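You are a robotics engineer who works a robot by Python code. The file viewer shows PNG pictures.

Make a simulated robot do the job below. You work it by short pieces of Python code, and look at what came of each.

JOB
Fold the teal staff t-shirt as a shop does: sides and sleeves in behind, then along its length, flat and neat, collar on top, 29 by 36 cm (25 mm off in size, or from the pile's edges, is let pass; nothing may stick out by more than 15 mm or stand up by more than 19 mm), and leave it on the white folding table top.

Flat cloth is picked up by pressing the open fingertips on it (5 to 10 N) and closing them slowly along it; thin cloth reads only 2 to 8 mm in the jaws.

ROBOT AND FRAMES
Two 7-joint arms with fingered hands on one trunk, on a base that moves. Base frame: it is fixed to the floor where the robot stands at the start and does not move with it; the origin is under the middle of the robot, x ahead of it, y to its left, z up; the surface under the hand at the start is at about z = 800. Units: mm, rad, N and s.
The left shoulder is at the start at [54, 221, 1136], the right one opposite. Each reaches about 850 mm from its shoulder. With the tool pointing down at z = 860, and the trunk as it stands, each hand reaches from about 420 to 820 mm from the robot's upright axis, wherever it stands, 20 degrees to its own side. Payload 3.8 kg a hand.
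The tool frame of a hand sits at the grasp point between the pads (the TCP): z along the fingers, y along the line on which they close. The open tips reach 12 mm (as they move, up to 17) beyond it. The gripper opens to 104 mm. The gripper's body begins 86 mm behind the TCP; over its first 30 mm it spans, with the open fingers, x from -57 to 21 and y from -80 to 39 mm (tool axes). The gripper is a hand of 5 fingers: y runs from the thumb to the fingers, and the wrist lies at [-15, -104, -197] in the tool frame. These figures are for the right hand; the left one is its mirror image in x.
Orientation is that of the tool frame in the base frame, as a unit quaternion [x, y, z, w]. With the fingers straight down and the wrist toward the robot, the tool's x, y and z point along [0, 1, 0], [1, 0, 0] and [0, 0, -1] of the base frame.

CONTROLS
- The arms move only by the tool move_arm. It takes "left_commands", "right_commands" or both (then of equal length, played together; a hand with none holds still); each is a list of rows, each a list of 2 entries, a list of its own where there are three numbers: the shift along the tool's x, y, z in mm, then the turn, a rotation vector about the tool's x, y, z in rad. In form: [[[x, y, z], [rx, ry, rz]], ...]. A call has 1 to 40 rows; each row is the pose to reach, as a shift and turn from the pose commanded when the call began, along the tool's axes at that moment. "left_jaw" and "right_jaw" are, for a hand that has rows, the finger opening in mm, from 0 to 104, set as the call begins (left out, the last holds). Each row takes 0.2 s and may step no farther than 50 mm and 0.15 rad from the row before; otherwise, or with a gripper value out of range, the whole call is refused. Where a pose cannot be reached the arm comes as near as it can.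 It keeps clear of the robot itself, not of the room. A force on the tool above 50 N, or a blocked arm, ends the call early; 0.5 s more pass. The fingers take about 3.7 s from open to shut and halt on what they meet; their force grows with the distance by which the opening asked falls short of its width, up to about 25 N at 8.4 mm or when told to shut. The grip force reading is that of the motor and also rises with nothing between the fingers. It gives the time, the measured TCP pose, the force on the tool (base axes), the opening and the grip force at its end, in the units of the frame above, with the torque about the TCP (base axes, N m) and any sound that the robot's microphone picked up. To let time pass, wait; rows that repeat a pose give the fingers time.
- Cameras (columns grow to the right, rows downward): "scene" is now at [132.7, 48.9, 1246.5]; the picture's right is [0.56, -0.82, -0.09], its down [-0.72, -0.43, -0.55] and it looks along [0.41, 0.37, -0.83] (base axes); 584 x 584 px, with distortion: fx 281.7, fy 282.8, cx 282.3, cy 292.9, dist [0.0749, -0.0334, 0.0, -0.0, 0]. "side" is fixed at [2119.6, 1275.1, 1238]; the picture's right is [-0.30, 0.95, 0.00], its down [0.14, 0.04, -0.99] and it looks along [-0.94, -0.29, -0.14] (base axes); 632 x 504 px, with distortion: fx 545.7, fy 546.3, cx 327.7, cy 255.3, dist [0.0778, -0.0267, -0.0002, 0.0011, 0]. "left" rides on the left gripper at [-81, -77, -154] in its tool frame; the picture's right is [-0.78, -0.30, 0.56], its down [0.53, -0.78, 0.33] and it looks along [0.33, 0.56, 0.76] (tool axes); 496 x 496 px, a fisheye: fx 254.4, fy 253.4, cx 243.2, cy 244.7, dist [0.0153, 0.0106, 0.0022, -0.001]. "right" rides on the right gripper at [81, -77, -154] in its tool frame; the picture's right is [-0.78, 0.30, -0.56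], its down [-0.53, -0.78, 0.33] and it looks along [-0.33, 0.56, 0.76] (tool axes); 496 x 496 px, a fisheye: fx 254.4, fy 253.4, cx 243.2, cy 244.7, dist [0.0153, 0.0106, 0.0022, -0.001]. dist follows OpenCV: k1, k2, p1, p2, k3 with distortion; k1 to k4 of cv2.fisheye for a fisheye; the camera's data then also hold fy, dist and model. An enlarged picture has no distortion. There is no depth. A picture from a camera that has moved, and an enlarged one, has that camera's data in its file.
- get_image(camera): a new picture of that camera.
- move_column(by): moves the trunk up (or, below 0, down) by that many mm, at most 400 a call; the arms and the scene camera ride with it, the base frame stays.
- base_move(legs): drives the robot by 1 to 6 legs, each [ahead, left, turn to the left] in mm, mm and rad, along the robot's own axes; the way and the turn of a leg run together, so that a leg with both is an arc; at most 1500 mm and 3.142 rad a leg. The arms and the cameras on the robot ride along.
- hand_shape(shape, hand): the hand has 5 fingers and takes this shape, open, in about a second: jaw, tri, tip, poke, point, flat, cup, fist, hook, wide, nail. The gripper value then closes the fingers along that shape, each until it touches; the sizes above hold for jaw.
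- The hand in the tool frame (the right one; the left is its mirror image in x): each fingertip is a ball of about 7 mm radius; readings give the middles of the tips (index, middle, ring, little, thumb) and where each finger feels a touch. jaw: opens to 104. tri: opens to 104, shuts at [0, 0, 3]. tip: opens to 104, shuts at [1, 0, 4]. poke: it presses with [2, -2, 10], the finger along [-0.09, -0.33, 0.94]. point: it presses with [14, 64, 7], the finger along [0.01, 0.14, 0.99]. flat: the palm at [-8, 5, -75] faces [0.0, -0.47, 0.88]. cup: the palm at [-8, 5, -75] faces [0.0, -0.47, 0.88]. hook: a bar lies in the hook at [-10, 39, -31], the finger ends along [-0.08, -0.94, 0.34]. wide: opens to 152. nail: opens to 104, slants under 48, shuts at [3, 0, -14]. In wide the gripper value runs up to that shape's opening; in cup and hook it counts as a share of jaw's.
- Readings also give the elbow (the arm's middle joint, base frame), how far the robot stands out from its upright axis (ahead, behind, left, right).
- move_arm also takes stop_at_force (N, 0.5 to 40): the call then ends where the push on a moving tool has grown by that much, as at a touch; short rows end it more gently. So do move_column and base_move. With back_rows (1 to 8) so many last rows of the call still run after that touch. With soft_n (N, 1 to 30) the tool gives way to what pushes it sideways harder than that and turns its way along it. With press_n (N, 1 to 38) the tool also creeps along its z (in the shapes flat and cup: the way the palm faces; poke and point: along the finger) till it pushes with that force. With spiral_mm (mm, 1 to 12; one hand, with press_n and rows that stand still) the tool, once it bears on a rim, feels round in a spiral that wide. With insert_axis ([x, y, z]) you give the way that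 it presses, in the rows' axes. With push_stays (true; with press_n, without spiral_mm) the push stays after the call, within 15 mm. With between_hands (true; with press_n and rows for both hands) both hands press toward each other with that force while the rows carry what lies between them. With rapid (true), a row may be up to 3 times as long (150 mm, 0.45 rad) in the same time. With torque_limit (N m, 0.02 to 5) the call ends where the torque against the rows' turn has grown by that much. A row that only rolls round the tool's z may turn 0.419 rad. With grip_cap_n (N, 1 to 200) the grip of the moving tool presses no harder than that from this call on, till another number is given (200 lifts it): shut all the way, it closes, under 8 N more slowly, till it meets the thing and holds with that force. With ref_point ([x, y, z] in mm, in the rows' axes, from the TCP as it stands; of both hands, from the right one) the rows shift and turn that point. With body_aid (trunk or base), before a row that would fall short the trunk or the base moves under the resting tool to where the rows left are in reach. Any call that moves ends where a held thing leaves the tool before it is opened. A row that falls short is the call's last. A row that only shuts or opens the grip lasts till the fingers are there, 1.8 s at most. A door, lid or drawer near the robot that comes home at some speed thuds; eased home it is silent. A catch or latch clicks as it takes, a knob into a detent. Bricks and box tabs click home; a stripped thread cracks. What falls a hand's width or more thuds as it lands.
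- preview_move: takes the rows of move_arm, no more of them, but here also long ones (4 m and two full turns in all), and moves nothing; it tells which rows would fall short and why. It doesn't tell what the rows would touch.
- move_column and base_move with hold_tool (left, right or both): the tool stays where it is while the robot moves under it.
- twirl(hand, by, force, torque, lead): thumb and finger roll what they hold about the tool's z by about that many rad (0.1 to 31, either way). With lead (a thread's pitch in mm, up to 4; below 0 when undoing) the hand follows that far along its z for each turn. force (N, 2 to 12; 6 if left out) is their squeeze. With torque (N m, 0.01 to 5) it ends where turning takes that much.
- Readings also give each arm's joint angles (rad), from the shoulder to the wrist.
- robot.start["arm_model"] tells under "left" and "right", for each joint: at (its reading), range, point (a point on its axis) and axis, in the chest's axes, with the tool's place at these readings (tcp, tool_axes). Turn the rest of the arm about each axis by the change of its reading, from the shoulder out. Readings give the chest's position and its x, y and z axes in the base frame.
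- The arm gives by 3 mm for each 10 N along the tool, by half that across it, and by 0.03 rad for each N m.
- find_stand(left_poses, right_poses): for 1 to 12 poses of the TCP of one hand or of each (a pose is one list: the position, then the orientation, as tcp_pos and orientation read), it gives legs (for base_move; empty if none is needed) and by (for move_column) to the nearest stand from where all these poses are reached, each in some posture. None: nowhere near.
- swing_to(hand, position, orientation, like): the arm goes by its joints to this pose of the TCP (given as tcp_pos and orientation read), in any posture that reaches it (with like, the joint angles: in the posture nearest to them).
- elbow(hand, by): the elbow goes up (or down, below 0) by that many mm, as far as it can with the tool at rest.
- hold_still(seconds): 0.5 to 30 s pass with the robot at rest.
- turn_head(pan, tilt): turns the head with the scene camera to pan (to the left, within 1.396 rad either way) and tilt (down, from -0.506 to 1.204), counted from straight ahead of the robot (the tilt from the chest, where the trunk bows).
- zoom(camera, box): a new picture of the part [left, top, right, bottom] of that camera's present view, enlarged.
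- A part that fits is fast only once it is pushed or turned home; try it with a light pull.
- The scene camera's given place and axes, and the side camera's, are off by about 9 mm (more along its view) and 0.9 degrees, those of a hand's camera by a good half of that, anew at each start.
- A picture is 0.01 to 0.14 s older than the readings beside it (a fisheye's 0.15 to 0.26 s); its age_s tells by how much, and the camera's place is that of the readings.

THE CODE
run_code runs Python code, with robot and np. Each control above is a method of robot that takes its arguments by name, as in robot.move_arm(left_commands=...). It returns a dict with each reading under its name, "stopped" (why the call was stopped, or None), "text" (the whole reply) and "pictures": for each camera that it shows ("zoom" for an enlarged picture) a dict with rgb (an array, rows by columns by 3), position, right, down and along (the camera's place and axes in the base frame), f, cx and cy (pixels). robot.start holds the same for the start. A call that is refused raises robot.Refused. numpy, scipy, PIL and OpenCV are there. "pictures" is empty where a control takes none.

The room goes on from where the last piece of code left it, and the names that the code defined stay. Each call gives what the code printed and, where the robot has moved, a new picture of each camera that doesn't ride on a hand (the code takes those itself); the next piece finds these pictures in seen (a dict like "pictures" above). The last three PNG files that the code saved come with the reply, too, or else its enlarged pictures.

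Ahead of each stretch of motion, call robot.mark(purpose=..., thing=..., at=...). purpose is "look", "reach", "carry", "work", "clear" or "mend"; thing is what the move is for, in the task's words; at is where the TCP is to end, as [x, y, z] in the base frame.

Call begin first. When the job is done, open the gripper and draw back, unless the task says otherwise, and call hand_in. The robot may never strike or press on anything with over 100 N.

Request:
begin()

```text
The code runs in /workdir/runs/start0.
time: 0.0
left_tcp_pos: [333.5, 495.0, 1111.5]
left_orientation: [0.706, 0.708, -0.005, -0.001]
left_force: [0.0, 0.0, 0.0]
left_moment: [0.0, 0.0, 0.0]
left_gripper_width: 103.6
left_finger_force: 0.2
left_shape: jaw
left_fingertips: [[-5.9, 57.4, 3.3], [10.9, 58.7, 3.9], [27.5, 60.4, -0.2], [43.5, 56.7, -19.0], [-0.4, -59.0, 1.8]]
left_joint angles: [-0.674, 1.187, 1.597, 2.021, 1.592, -1.698, 0.073]
left_elbow: [-7.1, 502.9, 1082.0]
right_tcp_pos: [521.6, 12.9, 1070.3]
right_orientation: [0.705, 0.71, -0.002, 0.0]
right_force: [0.0, 0.0, 0.0]
right_moment: [0.0, 0.0, 0.0]
right_gripper_width: 103.6
right_finger_force: 0.0
right_shape: jaw
right_fingertips: [[6.0, 57.9, 2.8], [-11.3, 59.5, 4.7], [-27.9, 59.0, -0.1], [-43.0, 57.5, -18.9], [-0.2, -58.7, 1.7]]
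right_joint angles: [1.787, 0.38, -1.262, 1.745, -2.087, 1.719, -1.908]
right_elbow: [333.9, -303.0, 1162.9]
trunk travel left (down, up): [-215.0, 241.0]
robot x, y, heading: [-2.0, 0.7, -0.001]
stands out: [600.0, 320.0, 560.0, 370.0]
chest position: [14.6, 0.2, 1142.1]
chest axes: [[0.9883, 0.0, -0.1528], [0.0, 1.0, -0.0001], [0.1528, 0.0001, 0.9883]]
head pan, tilt: [0.602, 0.862]
at 0 s; pictures: scene, side
```

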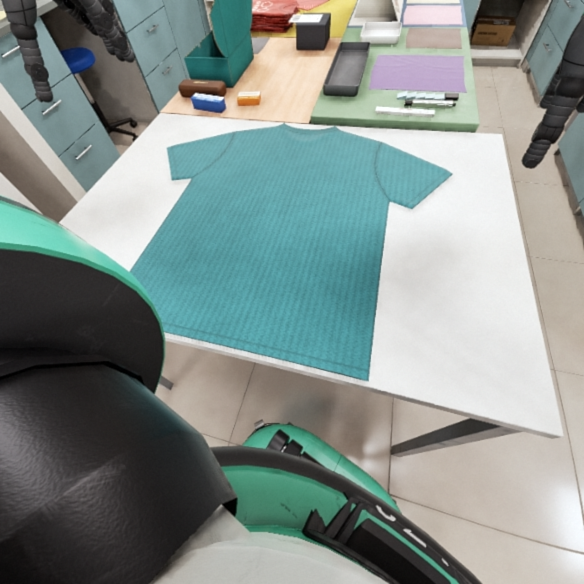

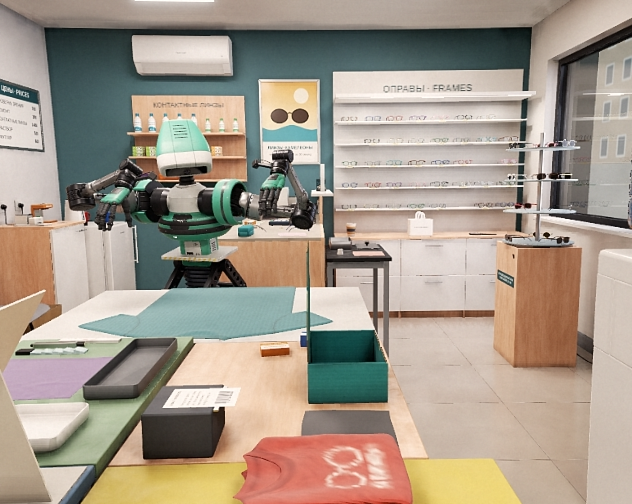

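```python
import cv2, json
from PIL import Image
print(robot.start.keys())
for k,v in robot.start['pictures'].items():
    print(k,{a:(b if a!='rgb' else b.shape) for a,b in v.items()})
print(json.dumps(robot.start['arm_model'],default=str)[:4000])
z=robot.zoom(camera='scene',box=[100,80,500,480])
print(z.keys(), {a:(b if a!='rgb' else b.shape) for a,b in z['pictures']['zoom'].items()})
Image.fromarray(z['pictures']['zoom']['rgb']).save('a.png')
z2=robot.zoom(camera='side',box=[40,220,400,400])
Image.fromarray(z2['pictures']['zoom']['rgb']).save('b.png')
```

```text
dict_keys(['stopped', 'text', 'time', 'left_tcp_pos', 'left_orientation', 'left_force', 'left_moment', 'left_gripper_width', 'left_finger_force', 'left_shape', 'left_fingertips', 'left_joint angles', 'left_elbow', 'right_tcp_pos', 'right_orientation', 'right_force', 'right_moment', 'right_gripper_width', 'right_finger_force', 'right_shape', 'right_fingertips', 'right_joint angles', 'right_elbow', 'trunk travel left (down, up)', 'robot x, y, heading', 'stands out', 'chest position', 'chest axes', 'head pan, tilt', 'pictures', 'arm_model'])
scene {'position': array([ 132.7,   48.9, 1246.5]), 'right': array([ 0.5602, -0.8238, -0.0865]), 'down': array([-0.7173, -0.4302, -0.5481]), 'along': array([ 0.4143,  0.3692, -0.8319]), 'f': 281.7, 'cx': 282.3, 'cy': 292.9, 'fy': 282.8, 'dist': array([ 0.0749, -0.0334,  0.    , -0.    ,  0.    ]), 'model': 'radial', 'age_s': 0.042, 'rgb': (584, 584, 3)}
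right {'position': array([ 444.2,   94.9, 1225.2]), 'right': array([ 0.3034, -0.7715,  0.5593]), 'down': array([-0.775 , -0.5413, -0.3263]), 'along': array([ 0.5545, -0.3344, -0.7621]), 'f': 254.4, 'cx': 243.2, 'cy': 244.7, 'fy': 253.4, 'dist': array([ 0.0153,  0.0106,  0.0022, -0.001 ]), 'model': 'fisheye', 'age_s': 0.188, 'rgb': (496, 496, 3)}
left {'position': array([ 256.7,  413.9, 1266.1]), 'right': array([-0.299 , -0.7808, -0.5486]), 'down': array([-0.781 ,  0.5307, -0.3295]), 'along': array([ 0.5484,  0.3299, -0.7684]), 'f': 254.4, 'cx': 243.2, 'cy': 244.7, 'fy': 253.4, 'dist': array([ 0.0153,  0.0106,  0.0022, -0.001 ]), 'model': 'fisheye', 'age_s': 0.222, 'rgb': (496, 496, 3)}
side {'position': array([2119.6, 1275.1, 1238. ]), 'right': array([-0.2975,  0.9547,  0.    ]), 'down': array([ 0.1361,  0.0424, -0.9898]), 'along': array([-0.945 , -0.2944, -0.1426]), 'f': 545.7, 'cx': 327.7, 'cy': 255.3, 'fy': 546.3, 'dist': array([ 0.0778, -0.0267, -0.0002,  0.0011,  0.    ]), 'model': 'radial', 'age_s': 0.097, 'rgb': (504, 632, 3)}
{"left": {"at": [-0.67457, 1.1877, 1.5961, 2.02074, 1.59122, -1.69855, 0.07365], "range": [[-1.15192, 2.96706], [-0.40143, 2.56563], [-2.56563, 2.56563], [0.03491, 2.51327], [-2.86234, 2.86234], [-2.00713, 2.00713], [-3.00197, 3.00197]], "point": [[39.7, 151.9, 0.2], [39.7, 221.0, 0.3], [19.3, 302.2, -25.3], [-11.9, 502.9, -63.1], [52.6, 525.3, 21.9], [187.5, 510.4, 198.9], [226.6, 510.3, 160.2]], "axis": [[0.0, -1.0, -0.0001], [0.7811, 0.0001, -0.6244], [0.2334, -0.9275, 0.2919], [0.7955, 0.0096, -0.6059], [-0.605, 0.067, -0.7934], [-0.0493, -0.9977, -0.0467], [-0.7112, 0.0023, 0.703]], "slides": [false, false, false, false, false, false, false], "tcp": [319.5, 494.7, 18.9], "tool_axes": [[-0.0024, 1.0, -0.0057], [0.9894, 0.0032, 0.1448], [0.1449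, -0.0053, -0.9894]]}, "right": {"at": [1.78792, 0.37996, -1.26187, 1.74585, -2.08759, 1.7188, -1.90712], "range": [[-1.15192, 2.96706], [-0.40143, 2.56563], [-2.56563, 2.56563], [0.03491, 2.51327], [-2.86234, 2.86234], [-2.00713, 2.00713], [-3.00197, 3.00197]], "point": [[39.7, -152.2, 0.2], [39.7, -221.2, 0.2], [119.2, -253.7, 17.7], [312.8, -303.4, 69.7], [353.0, -211.4, 112.4], [379.1, -2.7, 186.5], [418.4, -2.6, 148.0]], "axis": [[0.0, -1.0, -0.0001], [0.2156, 0.0001, -0.9765], [0.9069, -0.3709, 0.2002], [-0.3155, -0.2825, 0.9059], [0.1172, 0.9357, 0.3326], [-0.6628, 0.3231, -0.6754], [0.7142, 0.0018, -0.7]], "slides": [false, false, false, false, false, false, false], "tcp": [511.7, 12.4, 7.0], "tool_axes": [[-0.0064, 1.0, -0.004], [0.9888, 0.007, 0.1491], [0.1491, -0.003, -0.9888]]}}
dict_keys(['stopped', 'text', '1.50 times; it has an f, cx and cy of its own', 'pictures']) {'position': array([ 132.7,   48.9, 1246.5]), 'right': array([ 0.5602, -0.8238, -0.0865]), 'down': array([-0.7173, -0.4302, -0.5481]), 'along': array([ 0.4143,  0.3692, -0.8319]), 'f': 422.9, 'cx': 267.0, 'cy': 310.0, 'age_s': 0.042, 'rgb': (584, 584, 3)}
at 0 s; pictures: a.png, b.png
```

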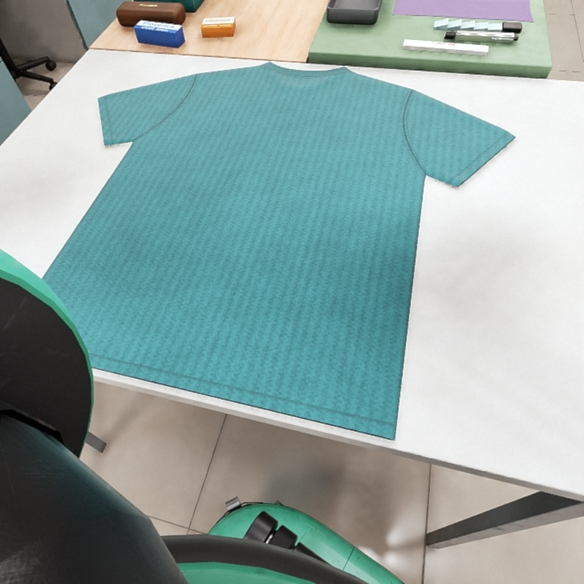

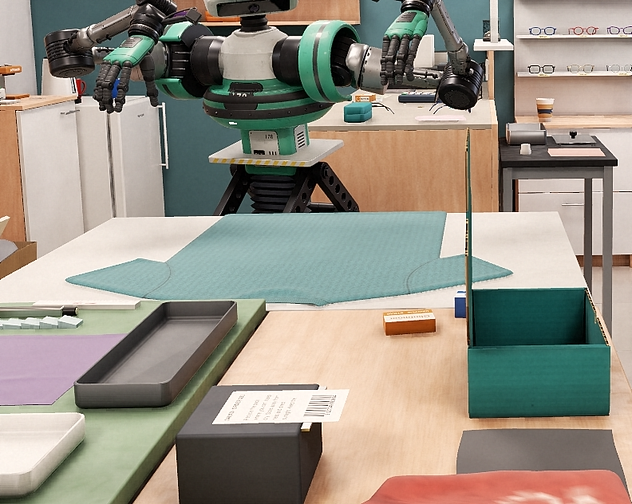

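```python
from scipy.spatial.transform import Rotation as Rot
def proj(cam,P):
    P=np.asarray(P,float); sh=P.shape[:-1]; P=P.reshape(-1,3)
    d=P-np.array(cam['position'])
    x=d@np.array(cam['right']); y=d@np.array(cam['down']); z=d@np.array(cam['along'])
    f=cam['f']; fy=cam.get('fy',f); m=cam.get('model')
    if m=='fisheye':
        r=np.hypot(x,y)+1e-9; th=np.arctan2(r,z); k=cam['dist']
        td=th*(1+k[0]*th**2+k[1]*th**4+k[2]*th**6+k[3]*th**8)
        u=x/r*td; v=y/r*td; bad=th>1.5
    else:
        bad=z<1; z=np.maximum(z,1)
        a=x/z; b=y/z
        if m=='radial':
            k=cam['dist']; r2=a*a+b*b
            bad=bad|(r2>2.6)
            s=1+k[0]*r2+k[1]*r2**2+k[4]*r2**3
            u=a*s+2*k[2]*a*b+k[3]*(r2+2*a*a); v=b*s+k[2]*(r2+2*b*b)+2*k[3]*a*b
        else: u,v=a,b
    o=np.stack([cam['cx']+f*u,cam['cy']+fy*v],-1); o[bad]=-1e4
    return o.reshape(sh+(2,))
def ray(cam,px):
    f=cam['f']; fy=cam.get('fy',f); m=cam.get('model')
    K=np.array([[f,0,cam['cx']],[0,fy,cam['cy']],[0,0,1.]])
    p=np.array(px,float).reshape(1,1,2)
    if m=='fisheye': a=cv2.fisheye.undistortPoints(p,K,np.array(cam['dist'],float)).ravel()
    elif m=='radial': a=cv2.undistortPointsIter(p,K,np.array(cam['dist'],float),None,None,(3,100,1e-9)).ravel()
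    else: a=np.array([(px[0]-cam['cx'])/f,(px[1]-cam['cy'])/fy])
    d=a[0]*np.array(cam['right'])+a[1]*np.array(cam['down'])+np.array(cam['along'])
    return d/np.linalg.norm(d)
def onplane(cam,px,z=800):
    d=ray(cam,px); p=np.array(cam['position']); return p+d*(z-p[2])/d[2]
def ortho(cam,org=(0,0),ang=0,ur=(0,1200),vr=(-400,1100),z=800,s=0.7,grid=100):
    # u up in picture, v left in picture
    H=int((ur[1]-ur[0])*s); W=int((vr[1]-vr[0])*s)
    U=ur[1]-np.arange(H)/s; V=vr[1]-np.arange(W)/s
    UU,VV=np.meshgrid(U,V,indexing='ij'); c,sn=np.cos(ang),np.sin(ang)
    P=np.stack([org[0]+c*UU-sn*VV,org[1]+sn*UU+c*VV,np.full_like(UU,z)],-1)
    q=proj(cam,P).astype(np.float32)
    im=cv2.remap(np.ascontiguousarray(cam['rgb']),q[...,0],q[...,1],cv2.INTER_CUBIC)
    if grid:
        ov=im.copy()
        for u in range(int(np.ceil(ur[0]/grid))*grid,int(ur[1])+1,grid):
            r=int(round((ur[1]-u)*s)); cv2.line(ov,(0,r),(W,r),(255,0,0),1); cv2.putText(im,str(u),(2,r-2),0,0.4,(255,0,0),1);cv2.putText(ov,str(u),(2,r-2),0,0.4,(255,0,0),1)
        for v in range(int(np.ceil(vr[0]/grid))*grid,int(vr[1])+1,grid):
            r=int(round((vr[1]-v)*s)); cv2.line(ov,(r,0),(r,H),(255,0,0),1); cv2.putText(im,str(v),(r+2,12),0,0.4,(255,0,0),1);cv2.putText(ov,str(v),(r+2,12),0,0.4,(255,0,0),1)
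        im=cv2.addWeighted(im,0.7,ov,0.3,0)
    return im
def save(im,n): Image.fromarray(im).save(n)
P0=robot.start['pictures']
save(ortho(P0['scene']),'a.png')
save(np.hstack([P0['left']['rgb'],P0['right']['rgb']]),'b.png')
save(np.hstack([ortho(P0['left'],s=0.55),ortho(P0['right'],s=0.55)]),'c.png')
```

```text
at 0 s; pictures: a.png, b.png, c.png
```

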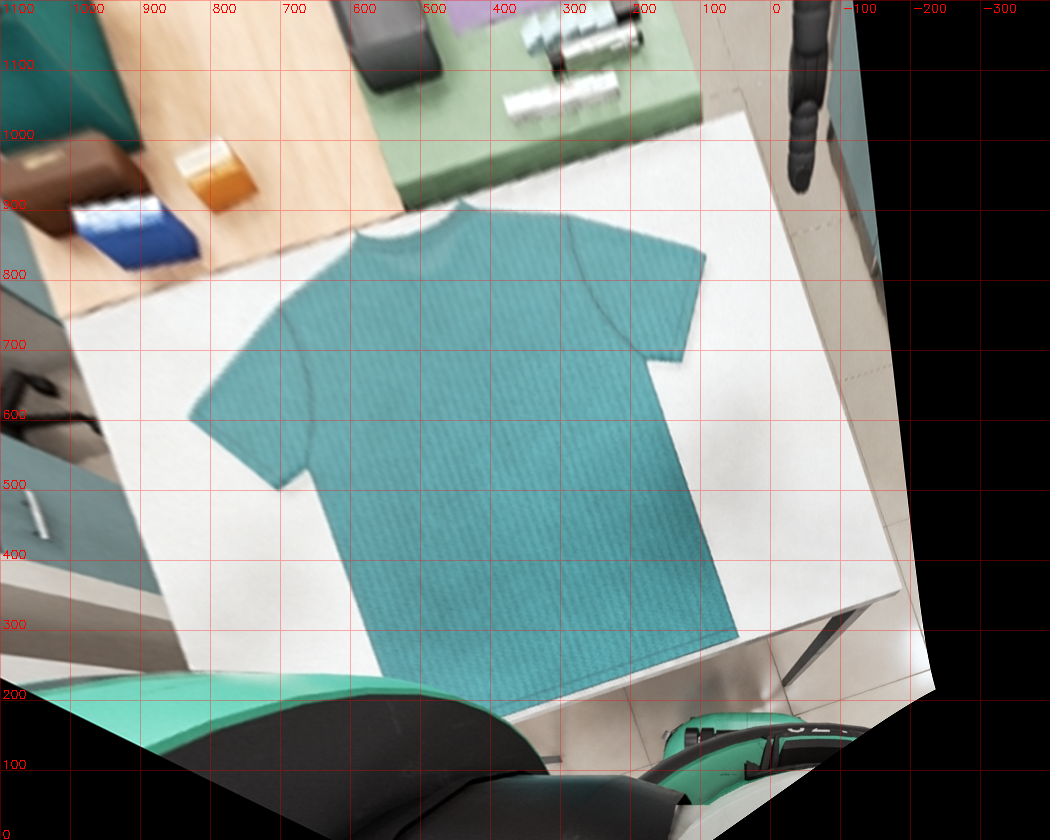

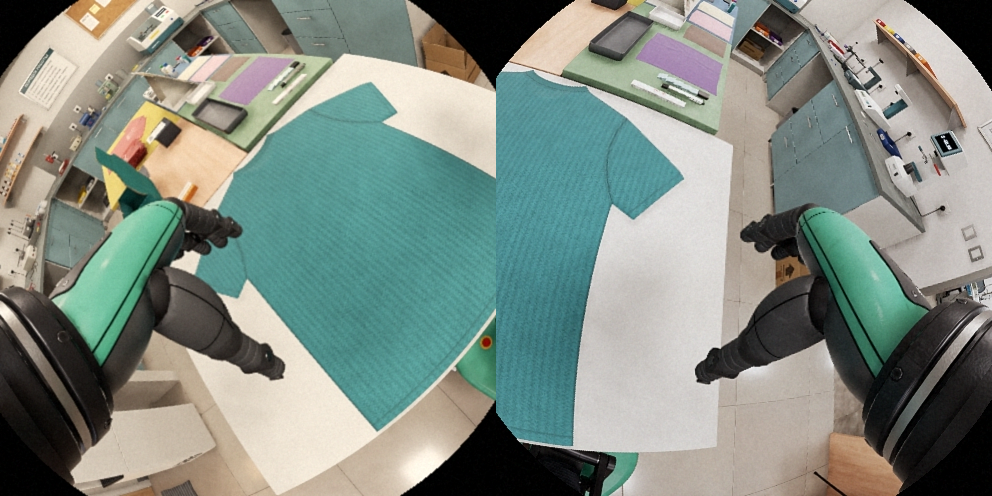

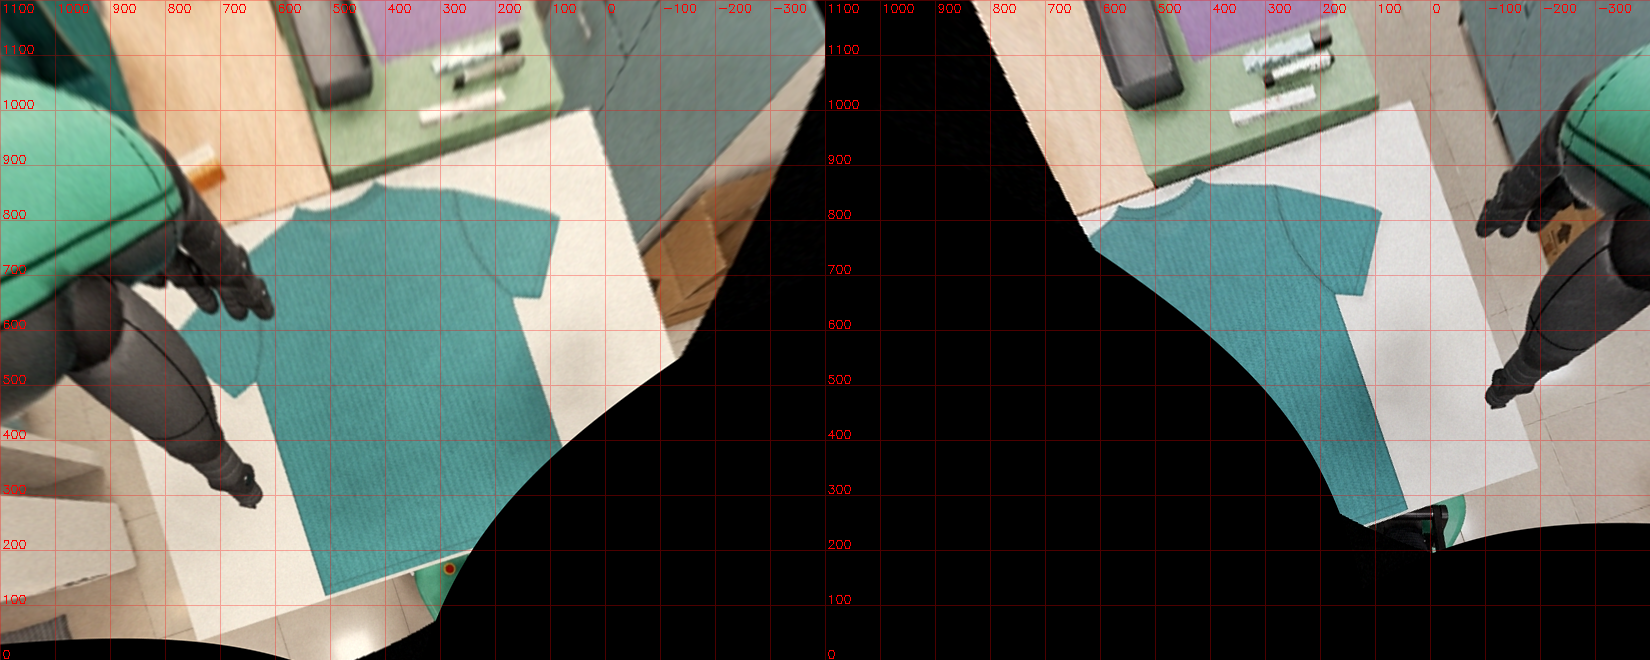

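```python
def zm(c,box):
    return robot.zoom(camera=c,box=box)['pictures']['zoom']
a=zm('scene',[260,90,360,190]); b=zm('scene',[370,130,470,230]); c=zm('scene',[300,310,400,410])
save(np.hstack([a['rgb'],b['rgb'],c['rgb']]),'a.png')
d=zm('side',[160,290,270,370]); e=zm('side',[70,290,180,370])
save(np.hstack([d['rgb'],e['rgb']]),'b.png')
f=zm('right',[0,40,100,140]); g=zm('right',[100,130,200,230]); h=zm('left',[330,360,430,460])
save(np.hstack([f['rgb'],g['rgb'],h['rgb']]),'c.png')
```

```text
at 0 s; pictures: a.png, b.png, c.png
```

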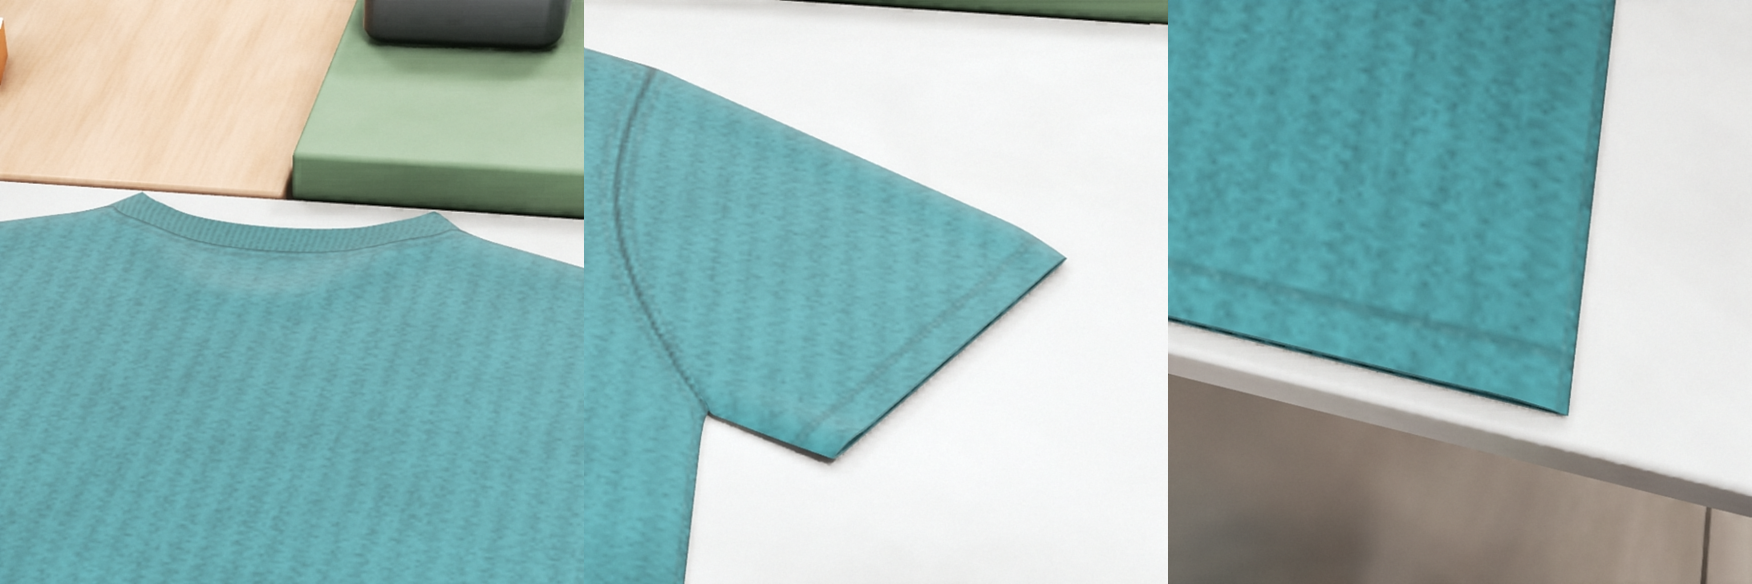

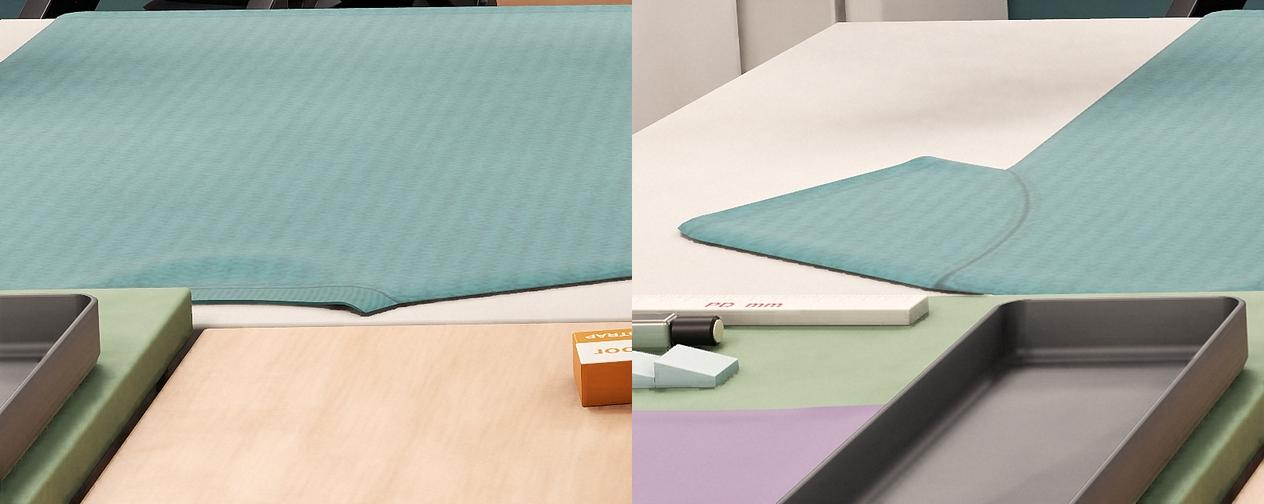

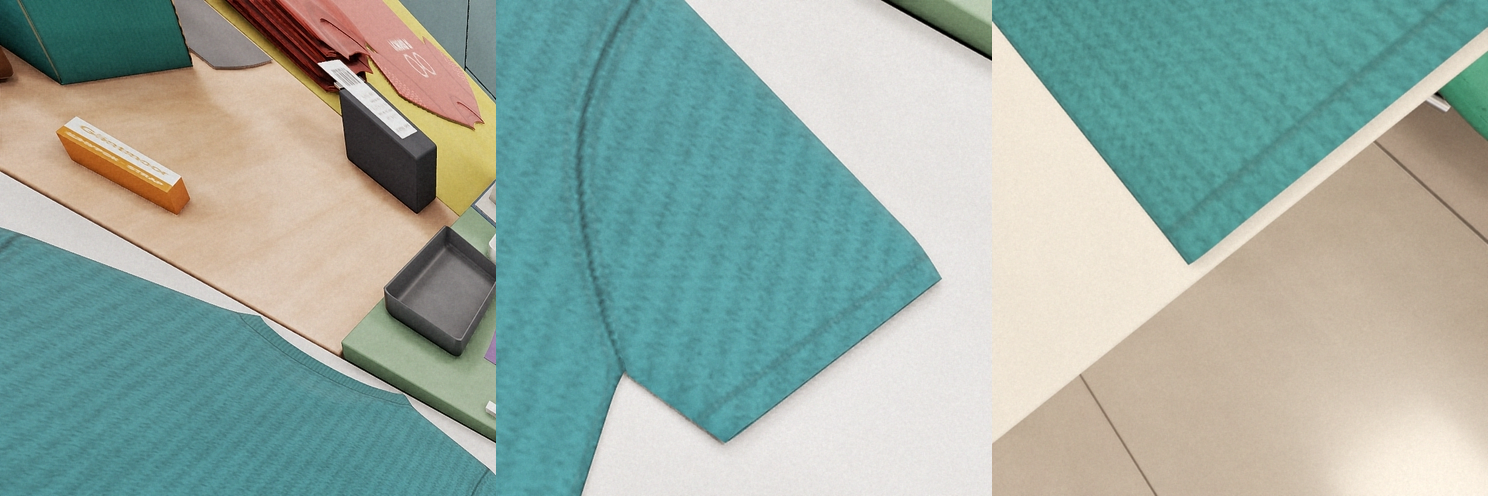

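```python
# rough pixel picks
picks={
'scene':dict(HR=(368.5,380.5),AR=(390,202),CR2=(411.5,209),CR1=(452.5,174),NR=(335,127),NL=(284,123.5),CL1=(167,147),CL2=(171,180),AL=(191,178),TNR=(562,435),TFR=(503,134),TFL=(160,113)),
'left':dict(HL=(377,431),AL=(246,279),CL2=(238,297),AR=(382,122),CR2=(396,112),CR1=(370,82),NR=(268,134),NL=(235,171),TFR=(344,54),TNL=(277,494)),
'right':dict(HR=(77,445),AR=(116,204),CR2=(137,219),CR1=(188,179),NR=(91,86),NL=(38,70),TNR=(220,447),TFR=(236,143)),
'side':dict(HR=(171,288.5),HL=(294,288),CR1=(79,326),CL1=(332,321),AR=(135,316),AL=(292,315),NL=(224,338),CR2=(121,314),CL2=(307,313),TNR=(106,290),TNL=(358,288)),
}
Z={}
for c,d in picks.items():
    tiles=[]
    for n,p in d.items():
        h=20
        H,W=P0[c]['rgb'].shape[:2]
        x0=int(min(max(p[0]-h,0),W-2*h)); y0=int(min(max(p[1]-h,0),H-2*h))
        zc=zm(c,[x0,y0,x0+2*h,y0+2*h]); Z[c,n]=zc
        q=proj(zc,np.array(P0[c]['position'])+500*ray(P0[c],p))
        Z[c,n]['q']=q
    print(c,zc['rgb'].shape,zc['f'],q)
def tile(c,half=100,sc=1.5):
    ts=[]
    for n in picks[c]:
        zc=Z[c,n]; q=zc['q']
        M=np.array([[sc,0,sc*(half-q[0])],[0,sc,sc*(half-q[1])]])
        t=cv2.warpAffine(np.ascontiguousarray(zc['rgb']),M,(int(2*half*sc),int(2*half*sc)))
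        m=int(half*sc); cv2.drawMarker(t,(m,m),(255,0,0),cv2.MARKER_CROSS,9,1); cv2.putText(t,n,(5,15),0,0.5,(255,0,0),1); ts.append(t)
    while len(ts)%4: ts.append(np.zeros_like(ts[0]))
    return np.vstack([np.hstack(ts[i:i+4]) for i in range(0,len(ts),4)])
save(tile('scene'),'a.png'); save(tile('left'),'b.png'); save(np.vstack([tile('right')]),'c.png')
```

```text
scene (584, 584, 3) 4222.0 [291.55996511 290.88673678]
left (496, 496, 3) 1213.1 [249.32806362 445.37065679]
right (496, 496, 3) 1850.3 [249.06703498 254.96267979]
side (504, 632, 3) 6889.5 [316.82785094 252.86625932]
at 0 s; pictures: a.png, b.png, c.png
```

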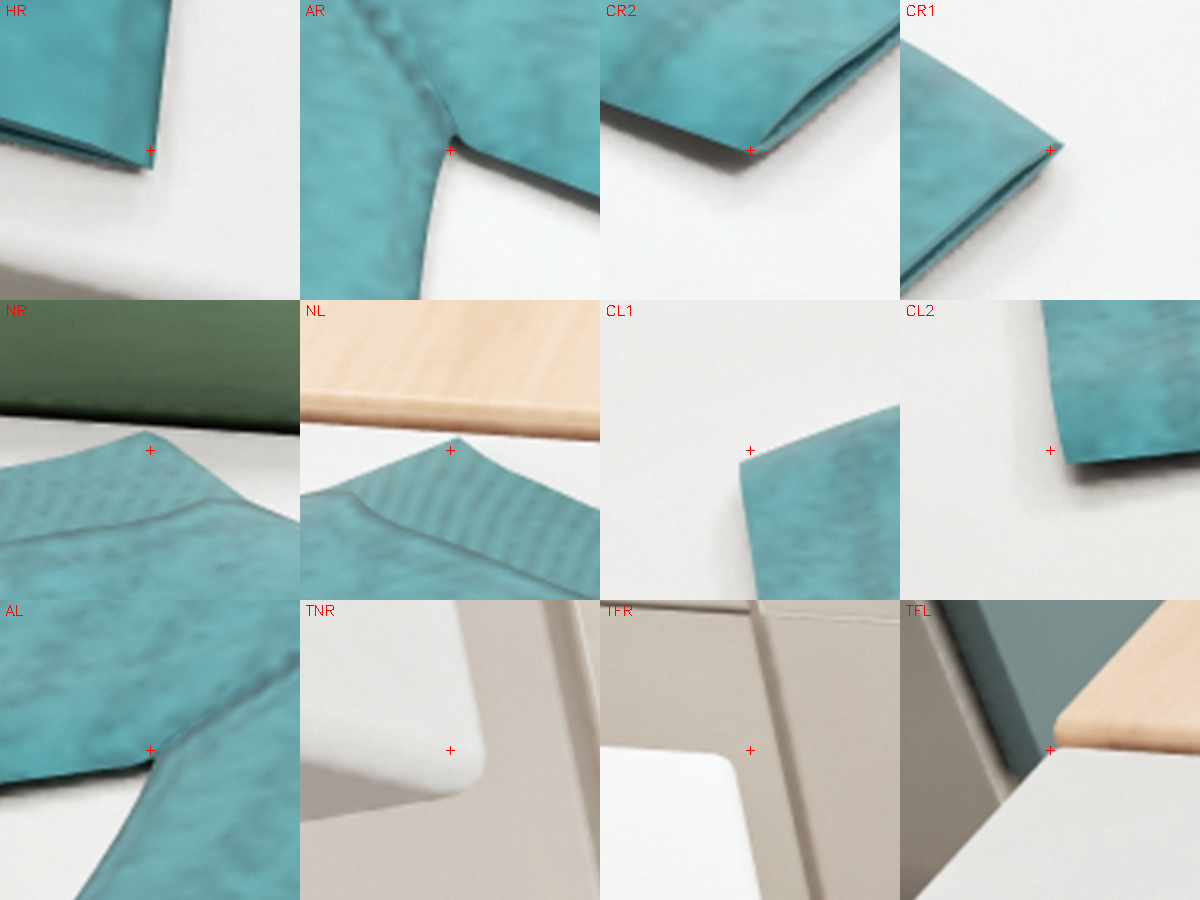

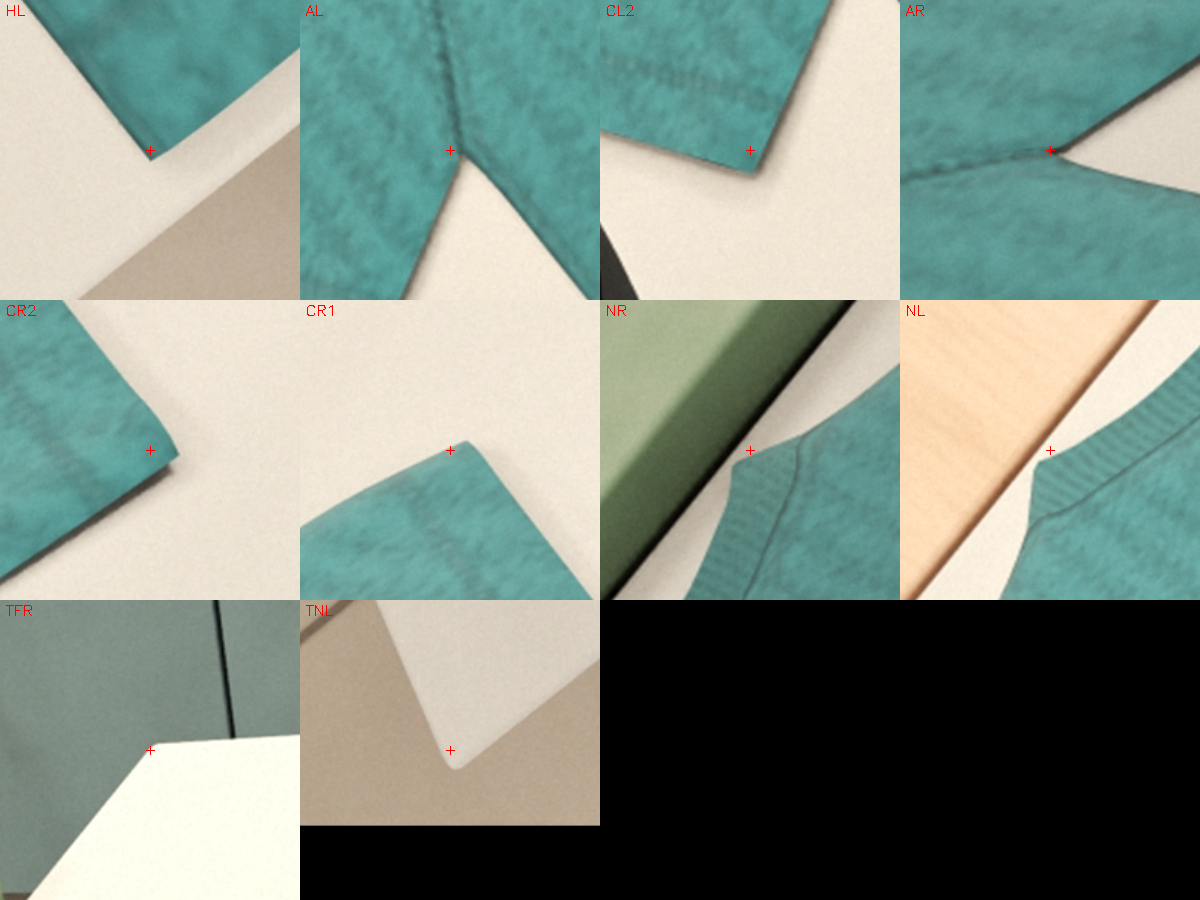

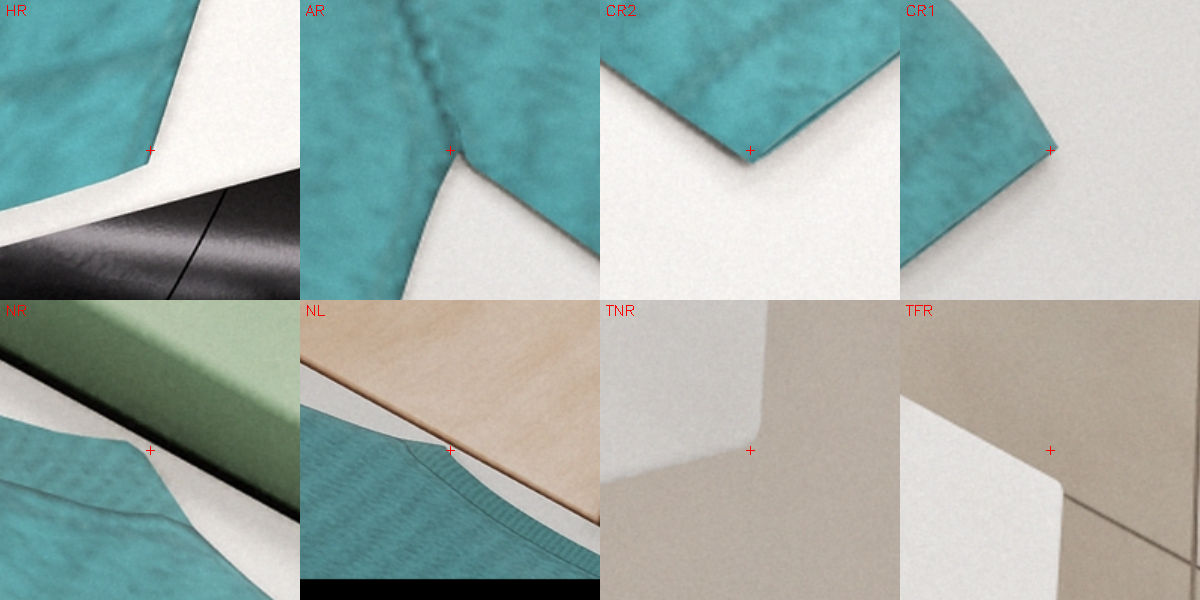

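```python
save(tile('side'),'a.png')
```

```text
at 0 s; pictures: a.png
```

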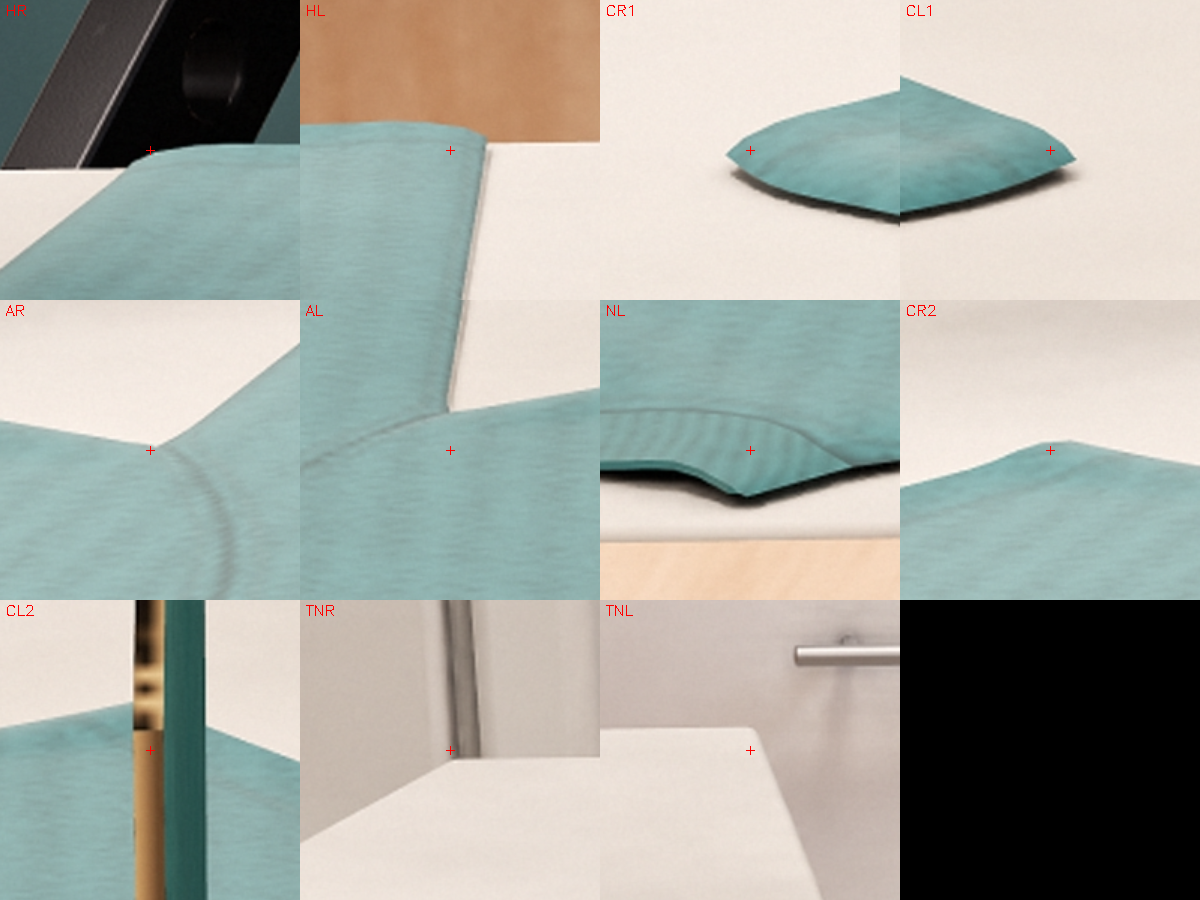

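```python
from scipy.optimize import least_squares
fine={
'scene':dict(HR=(153,168),AR=(454,136),CR2=(755,152),CR1=(1064,145),NR=(147,431),NL=(458,437),CL1=(739,464),CL2=(1066,463),AL=(157,757),TNR=(488,788),TFR=(733,755),TFL=(1050,746)),
'left':dict(HL=(151,160),AL=(463,152),CL2=(756,174),AR=(1052,153),CR2=(179,455),CR1=(468,440),NR=(734,465),NL=(1037,462),TFR=(154,744),TNL=(453,774)),
'right':dict(HR=(148,164),AR=(458,152),CR2=(749,163),CR1=(1058,147),NR=(135,442),NL=(446,446),TNR=(759,444),TFR=(1064,484)),
'side':dict(HR=(130,164),HL=(486,138),CR1=(726,155),CL1=(1076,159),AR=(157,447),AL=(448,411),NL=(747,497),TNR=(453,759),TNL=(753,727))}
obs=[]
for c,d in fine.items():
    for n,p in d.items():
        zc=Z[c,n]; q=zc['q']+(np.array(p)%300-150)/1.5
        obs.append((c,n,ray(zc,q)))
cams=['scene','left','right','side']; names=sorted({o[1] for o in obs})
x0=np.concatenate([np.zeros(24),[800.]]+[onplane(P0['scene'] if n in picks['scene'] else P0['left'],picks['scene'].get(n,picks['left'].get(n))) for n in names])
sp={'scene':(6,0.010),'side':(6,0.010),'left':(4,0.007),'right':(4,0.007)}
def res(x):
    r=[]
    for i,c in enumerate(cams):
        r+=list(x[6*i:6*i+3]/sp[c][0])+list(x[6*i+3:6*i+6]/sp[c][1])
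    pts=x[25:].reshape(-1,3); zt=x[24]
    r.append((zt-800)/15)
    for n,p in zip(names,pts):
        r.append((p[2]-zt)/0.5 if n[0]=='T' else (p[2]-zt-3.5)/1.5)
    for c,n,d in obs:
        i=cams.index(c); pos=P0[c]['position']+x[6*i:6*i+3]; dd=Rot.from_rotvec(x[6*i+3:6*i+6]).apply(d)
        v=pts[names.index(n)]-pos; v/=np.linalg.norm(v)
        r+=list(np.cross(v,dd)/(0.0006 if c=='side' else 0.0012))
    return np.array(r)
S=least_squares(res,x0,x_scale=np.r_[np.tile([1,1,1,.002,.002,.002],4),np.ones(len(x0)-24)],loss='soft_l1')
x=S.x; print('cost',S.cost,'ztable',x[24])
for i,c in enumerate(cams): print(c,x[6*i:6*i+3].round(1),x[6*i+3:6*i+6].round(4))
PT=dict(zip(names,x[25:].reshape(-1,3)))
for n in names: print(n,PT[n].round(1))
cov=np.linalg.inv(S.jac.T@S.jac); print('sd z',cov[24,24]**.5,np.sqrt(np.diag(cov))[25:31])
# camera corrections in camera axes
CORR={}
for i,c in enumerate(cams):
    A=np.array([P0[c]['right'],P0[c]['down'],P0[c]['along']]).T
    CORR[c]=(A.T@x[6*i:6*i+3],A.T@x[6*i+3:6*i+6])
hm=(PT['HR']+PT['HL'])/2; nm=(PT['NR']+PT['NL'])/2
ang=np.arctan2(*(nm-hm)[[1,0]]); print('shirt angle',ang,np.degrees(ang), 'table',np.degrees(np.arctan2(*(PT['TFR']-PT['TNR'])[[1,0]])),np.degrees(np.arctan2(*(PT['TNL']-PT['TNR'])[[1,0]]))-90)
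ORG=hm[:2].copy(); ANG=ang
RS=Rot.from_euler('z',ANG).as_matrix()
def toS(p): return RS.T@(np.array(p,float)-np.r_[ORG,0])
def toB(p): return RS@np.array(p,float)+np.r_[ORG,0]
for n in names: print(n,toS(PT[n]).round(1))
print('robot',toS([0,0,0]))
```

```text
cost 9.046385133133574 ztable 795.7390952663334
scene [-7.5  5.3  1.6] [-0.0175  0.0065  0.0006]
left [-0.3  0.4  1.1] [ 0.0058 -0.0125  0.0123]
right [ 2.8 -1.3 -1. ] [ 0.0061 -0.0056 -0.    ]
side [ 0.2 -2.3 -1.2] [-0.0076 -0.0035  0.0014]
AL [510.6 644.2 799.1]
AR [671.7 173.  798.5]
CL1 [576.1 803.9 799.4]
CL2 [477.3 681.4 799.5]
CR1 [821.8  87.1 799.2]
CR2 [667.4 123.9 800.1]
HL [120.6 510.7 799. ]
HR [280.4  40.9 798.8]
NL [838.8 573.1 799. ]
NR [887.5 430.6 799. ]
TFL [709.4 975.3 795.7]
TFR [1030.9   34.   795.7]
TNL [ 33.6 743.8 795.8]
TNR [ 353.9 -196.5  795.8]
sd z 3.093990095831833 [3.3584432  3.24688387 3.12694208 3.39824091 3.09904967 3.0952901 ]
shirt angle 0.32880255122570046 18.83899847836669 table 18.80502892392506 18.811289484539316
AL [412.5 248.5 799.1]
AR [ 412.7 -249.4  798.5]
CL1 [526.  378.5 799.4]
CL2 [392.9 294.5 799.5]
CR1 [ 527.1 -379.2  799.2]
CR2 [ 392.8 -294.5  800.1]
HL [2.000e-01 2.481e+02 7.990e+02]
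HR [-2.000e-01 -2.481e+02  7.988e+02]
NL [700.2  75.3 799. ]
NR [700.2 -75.3 799. ]
TFL [707.6 497.8 795.7]
TFR [ 707.8 -496.9  795.7]
TNL [ -6.9 496.8 795.8]
TNR [  -7.4 -496.5  795.8]
robot [-278.80667169 -196.25107921    0.        ]
at 0 s; pictures: none, as the robot has not moved
```

```python
AM=robot.start['arm_model']
def fk(h,q,full=False):
    m=AM[h]; R=np.eye(3); t=np.zeros(3); pts=[]; axs=[]
    for i in range(7):
        a=np.array(m['axis'][i]); a=a/np.linalg.norm(a); p=np.array(m['point'][i])
        pts.append(R@p+t); axs.append(R@a)
        Ri=Rot.from_rotvec(a*(q[i]-m['at'][i])).as_matrix()
        t=t+R@(p-Ri@p); R=R@Ri
    T=R@np.array(m['tool_axes']).T; P=R@np.array(m['tcp'])+t
    return (P,T,np.array(pts),np.array(axs)) if full else (P,T)
for h in ('left','right'):
    P,T,pts,axs=fk(h,np.zeros(7),True); print(h); print(pts.round(1)); print(axs.round(3)); print(P.round(1),T.round(3))
def poseS(u,v,z,yaw=0,tx=0,ty=0):
    # yaw: direction of tool y in shirt frame; then tilt by rotvec (tx about u, ty about v) in shirt frame
    R0=np.array([[0,1,0],[1,0,0],[0,0,-1.]]).T
    R=RS@Rot.from_rotvec([tx,ty,0]).as_matrix()@Rot.from_euler('z',yaw).as_matrix()@R0
    return toB([u,v,z]),R
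def pl(p): return list(map(float,p[0]))+list(map(float,Rot.from_matrix(p[1]).as_quat()))
for X in (700,800,850,900,950,1000,1100):
    r=robot.find_stand(left_poses=[[X,200,808,0.7071,0.7071,0,0]],right_poses=[[X,-200,808,0.7071,0.7071,0,0]])
    print(X,r['text'])
```

```text
left
[[ 3.970e+01  1.519e+02  2.000e-01]
 [ 3.960e+01  2.210e+02  3.000e-01]
 [ 3.970e+01  2.210e+02 -8.730e+01]
 [ 6.930e+01  2.210e+02 -2.917e+02]
 [ 3.990e+01  2.210e+02 -3.967e+02]
 [ 4.000e+01  2.211e+02 -6.197e+02]
 [ 4.000e+01  2.211e+02 -6.748e+02]]
[[ 0. -1. -0.]
 [ 1.  0.  0.]
 [-0. -0.  1.]
 [ 0. -1. -0.]
 [-0. -0.  1.]
 [ 0. -1. -0.]
 [-0. -0.  1.]]
[   4.8  206.1 -840.2] [[-0.     0.799 -0.602]
 [ 1.     0.     0.   ]
 [ 0.    -0.602 -0.799]]
right
[[ 3.970e+01 -1.522e+02  2.000e-01]
 [ 3.970e+01 -2.212e+02  2.000e-01]
 [ 3.970e+01 -2.212e+02 -8.750e+01]
 [ 6.920e+01 -2.212e+02 -2.919e+02]
 [ 3.960e+01 -2.212e+02 -3.969e+02]
 [ 3.970e+01 -2.213e+02 -6.199e+02]
 [ 3.970e+01 -2.212e+02 -6.749e+02]]
[[ 0. -1. -0.]
 [-1.  0. -0.]
 [ 0.  0. -1.]
 [-0. -1. -0.]
 [ 0.  0. -1.]
 [-0. -1. -0.]
 [ 0.  0. -1.]]
[   4.5 -206.2 -840.2] [[ 0.     0.799 -0.602]
 [ 1.     0.     0.   ]
 [ 0.    -0.602 -0.799]]
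700 legs: [[75.0, 0.0, 0.0]]
by: 0.0
800 legs: [[150.0, 75.0, 0.0]]
by: -100.0
850 legs: [[150.0, 75.0, 0.0]]
by: -100.0
900 legs: [[600.0, -450.0, 0.0]]
by: 0.0
950 legs: [[675.0, -375.0, 0.0]]
by: 0.0
1000 legs: [[675.0, -375.0, 0.0]]
by: 0.0
1100 legs: [[675.0, -375.0, 0.0]]
by: 0.0
at 0 s; pictures: scene, side
```

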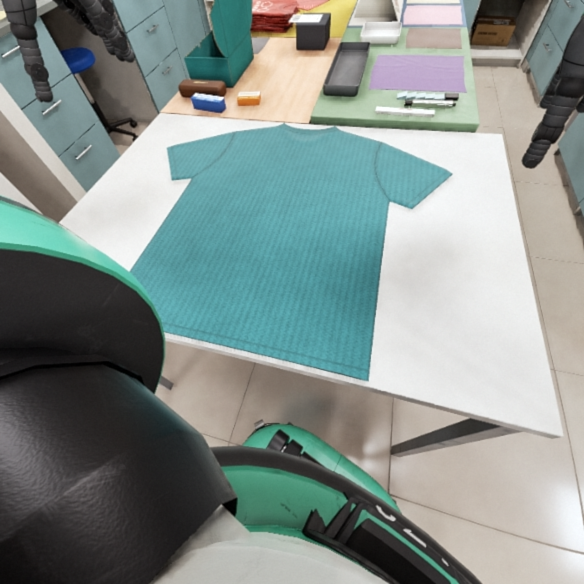

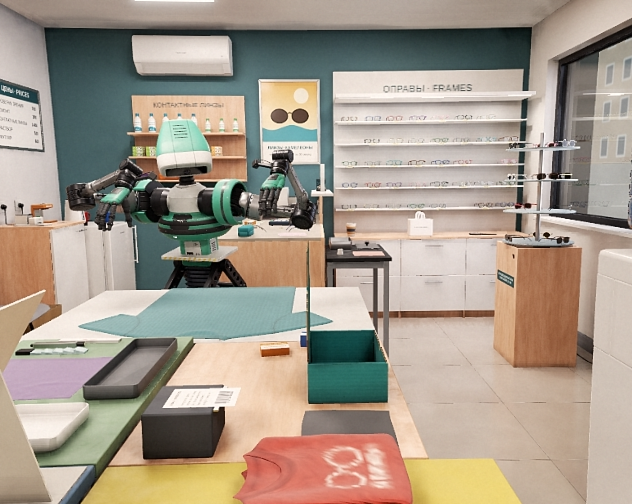

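```python
save(zm('side',[60,100,340,320])['rgb'],'a.png')
ST=robot.start
def cur(h,st=None):
    st=st or ST
    return np.array(st[h+'_tcp_pos'],float),Rot.from_quat(st[h+'_orientation']).as_matrix()
def rel(p0,p):
    return [list(map(float,p0[1].T@(p[0]-p0[0]))),list(map(float,Rot.from_matrix(p0[1].T@p[1]).as_rotvec()))]
R0=np.array([[0,1,0],[1,0,0],[0,0,-1.]]).T
for X in (300,350,400,700,750,800,850,900,950,1000):
    r=robot.preview_move(right_commands=[rel(cur('right'),(np.array([500,-200,950.]),R0)),rel(cur('right'),(np.array([X,-200,815.]),R0))])
    print(X,r['text'])
print(r.keys())
```

```text
300 right hand would fall short: row 2 (row 2: joint 4 at its end (1 is at the shoulder); short by 124.0 mm and 0.0 rad; the last pose is in reach with the trunk moved by 100.0 mm; with body_aid the robot looks for a place from which the rows are in reach)
right fingertips at the last pose, as now bent (base frame): [[357.0, -194.0, 813.0], [358.0, -211.0, 812.0], [358.0, -228.0, 816.0], [356.0, -243.0, 835.0], [240.0, -200.0, 814.0]]
350 right hand would fall short: row 2 (row 2: joint 4 at its end (1 is at the shoulder); short by 60.0 mm and 0.0 rad; the last pose is in reach with the trunk moved by 50.0 mm; with body_aid the robot looks for a place from which the rows are in reach)
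right fingertips at the last pose, as now bent (base frame): [[407.0, -194.0, 813.0], [408.0, -211.0, 812.0], [408.0, -228.0, 816.0], [406.0, -243.0, 835.0], [290.0, -200.0, 814.0]]
400 every row is in reach
right fingertips at the last pose, as now bent (base frame): [[457.0, -194.0, 813.0], [458.0, -211.0, 812.0], [458.0, -228.0, 816.0], [456.0, -243.0, 835.0], [340.0, -200.0, 814.0]]
700 every row is in reach
right fingertips at the last pose, as now bent (base frame): [[757.0, -194.0, 812.0], [758.0, -211.0, 811.0], [758.0, -228.0, 815.0], [756.0, -243.0, 834.0], [640.0, -200.0, 814.0]]
750 every row is in reach
right fingertips at the last pose, as now bent (base frame): [[807.0, -194.0, 812.0], [808.0, -211.0, 811.0], [808.0, -228.0, 815.0], [806.0, -243.0, 834.0], [690.0, -200.0, 813.0]]
800 right hand would fall short: row 2 (row 2: joint 7 at its end (1 is at the shoulder); short by 31.0 mm and 0.0 rad; the last pose is in reach with the trunk moved by -200.0 mm; with body_aid the robot looks for a place from which the rows are in reach)
right fingertips at the last pose, as now bent (base frame): [[857.0, -194.0, 812.0], [858.0, -211.0, 811.0], [858.0, -228.0, 815.0], [856.0, -243.0, 834.0], [740.0, -200.0, 813.0]]
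850 right hand would fall short: row 2 (row 2: joint 7 at its end (1 is at the shoulder); short by 81.0 mm and 0.0 rad; the last pose is in reach with the trunk moved by -200.0 mm; with body_aid the robot looks for a place from which the rows are in reach)
right fingertips at the last pose, as now bent (base frame): [[907.0, -194.0, 812.0], [908.0, -211.0, 811.0], [908.0, -228.0, 815.0], [906.0, -243.0, 834.0], [790.0, -200.0, 813.0]]
900 right hand would fall short: row 2 (row 2: joint 7 at its end (1 is at the shoulder); short by 130.0 mm and 0.0 rad; no clear posture reaches the last pose from here; it does with the base 100.0 mm ahead and 0.0 to the left and the trunk moved by -150.0; with body_aid the robot looks for a place from which the rows are in reach)
right fingertips at the last pose, as now bent (base frame): [[957.0, -195.0, 812.0], [958.0, -212.0, 811.0], [958.0, -229.0, 815.0], [956.0, -244.0, 834.0], [840.0, -201.0, 813.0]]
950 right hand would fall short: row 2 (row 2: joint 7 at its end (1 is at the shoulder); short by 181.0 mm and 0.0 rad; no clear posture reaches the last pose from here; it does with the base 200.0 mm ahead and 0.0 to the left and the trunk moved by -150.0; with body_aid the robot looks for a place from which the rows are in reach)
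right fingertips at the last pose, as now bent (base frame): [[1007.0, -194.0, 812.0], [1008.0, -211.0, 811.0], [1008.0, -228.0, 815.0], [1006.0, -243.0, 834.0], [890.0, -200.0, 813.0]]
1000 right hand would fall short: row 2 (row 2: joint 7 at its end (1 is at the shoulder); short by 229.0 mm and 0.0 rad; no clear posture reaches the last pose from here; it does with the base 200.0 mm ahead and 0.0 to the left and the trunk moved by -150.0; with body_aid the robot looks for a place from which the rows are in reach)
right fingertips at the last pose, as now bent (base frame): [[1057.0, -195.0, 812.0], [1058.0, -212.0, 811.0], [1058.0, -229.0, 815.0], [1056.0, -244.0, 834.0], [940.0, -201.0, 813.0]]
dict_keys(['stopped', 'text', 'right hand would fall short', 'right fingertips at the last pose, as now bent (base frame)', 'pictures'])
at 0 s; pictures: scene, side, a.png
```

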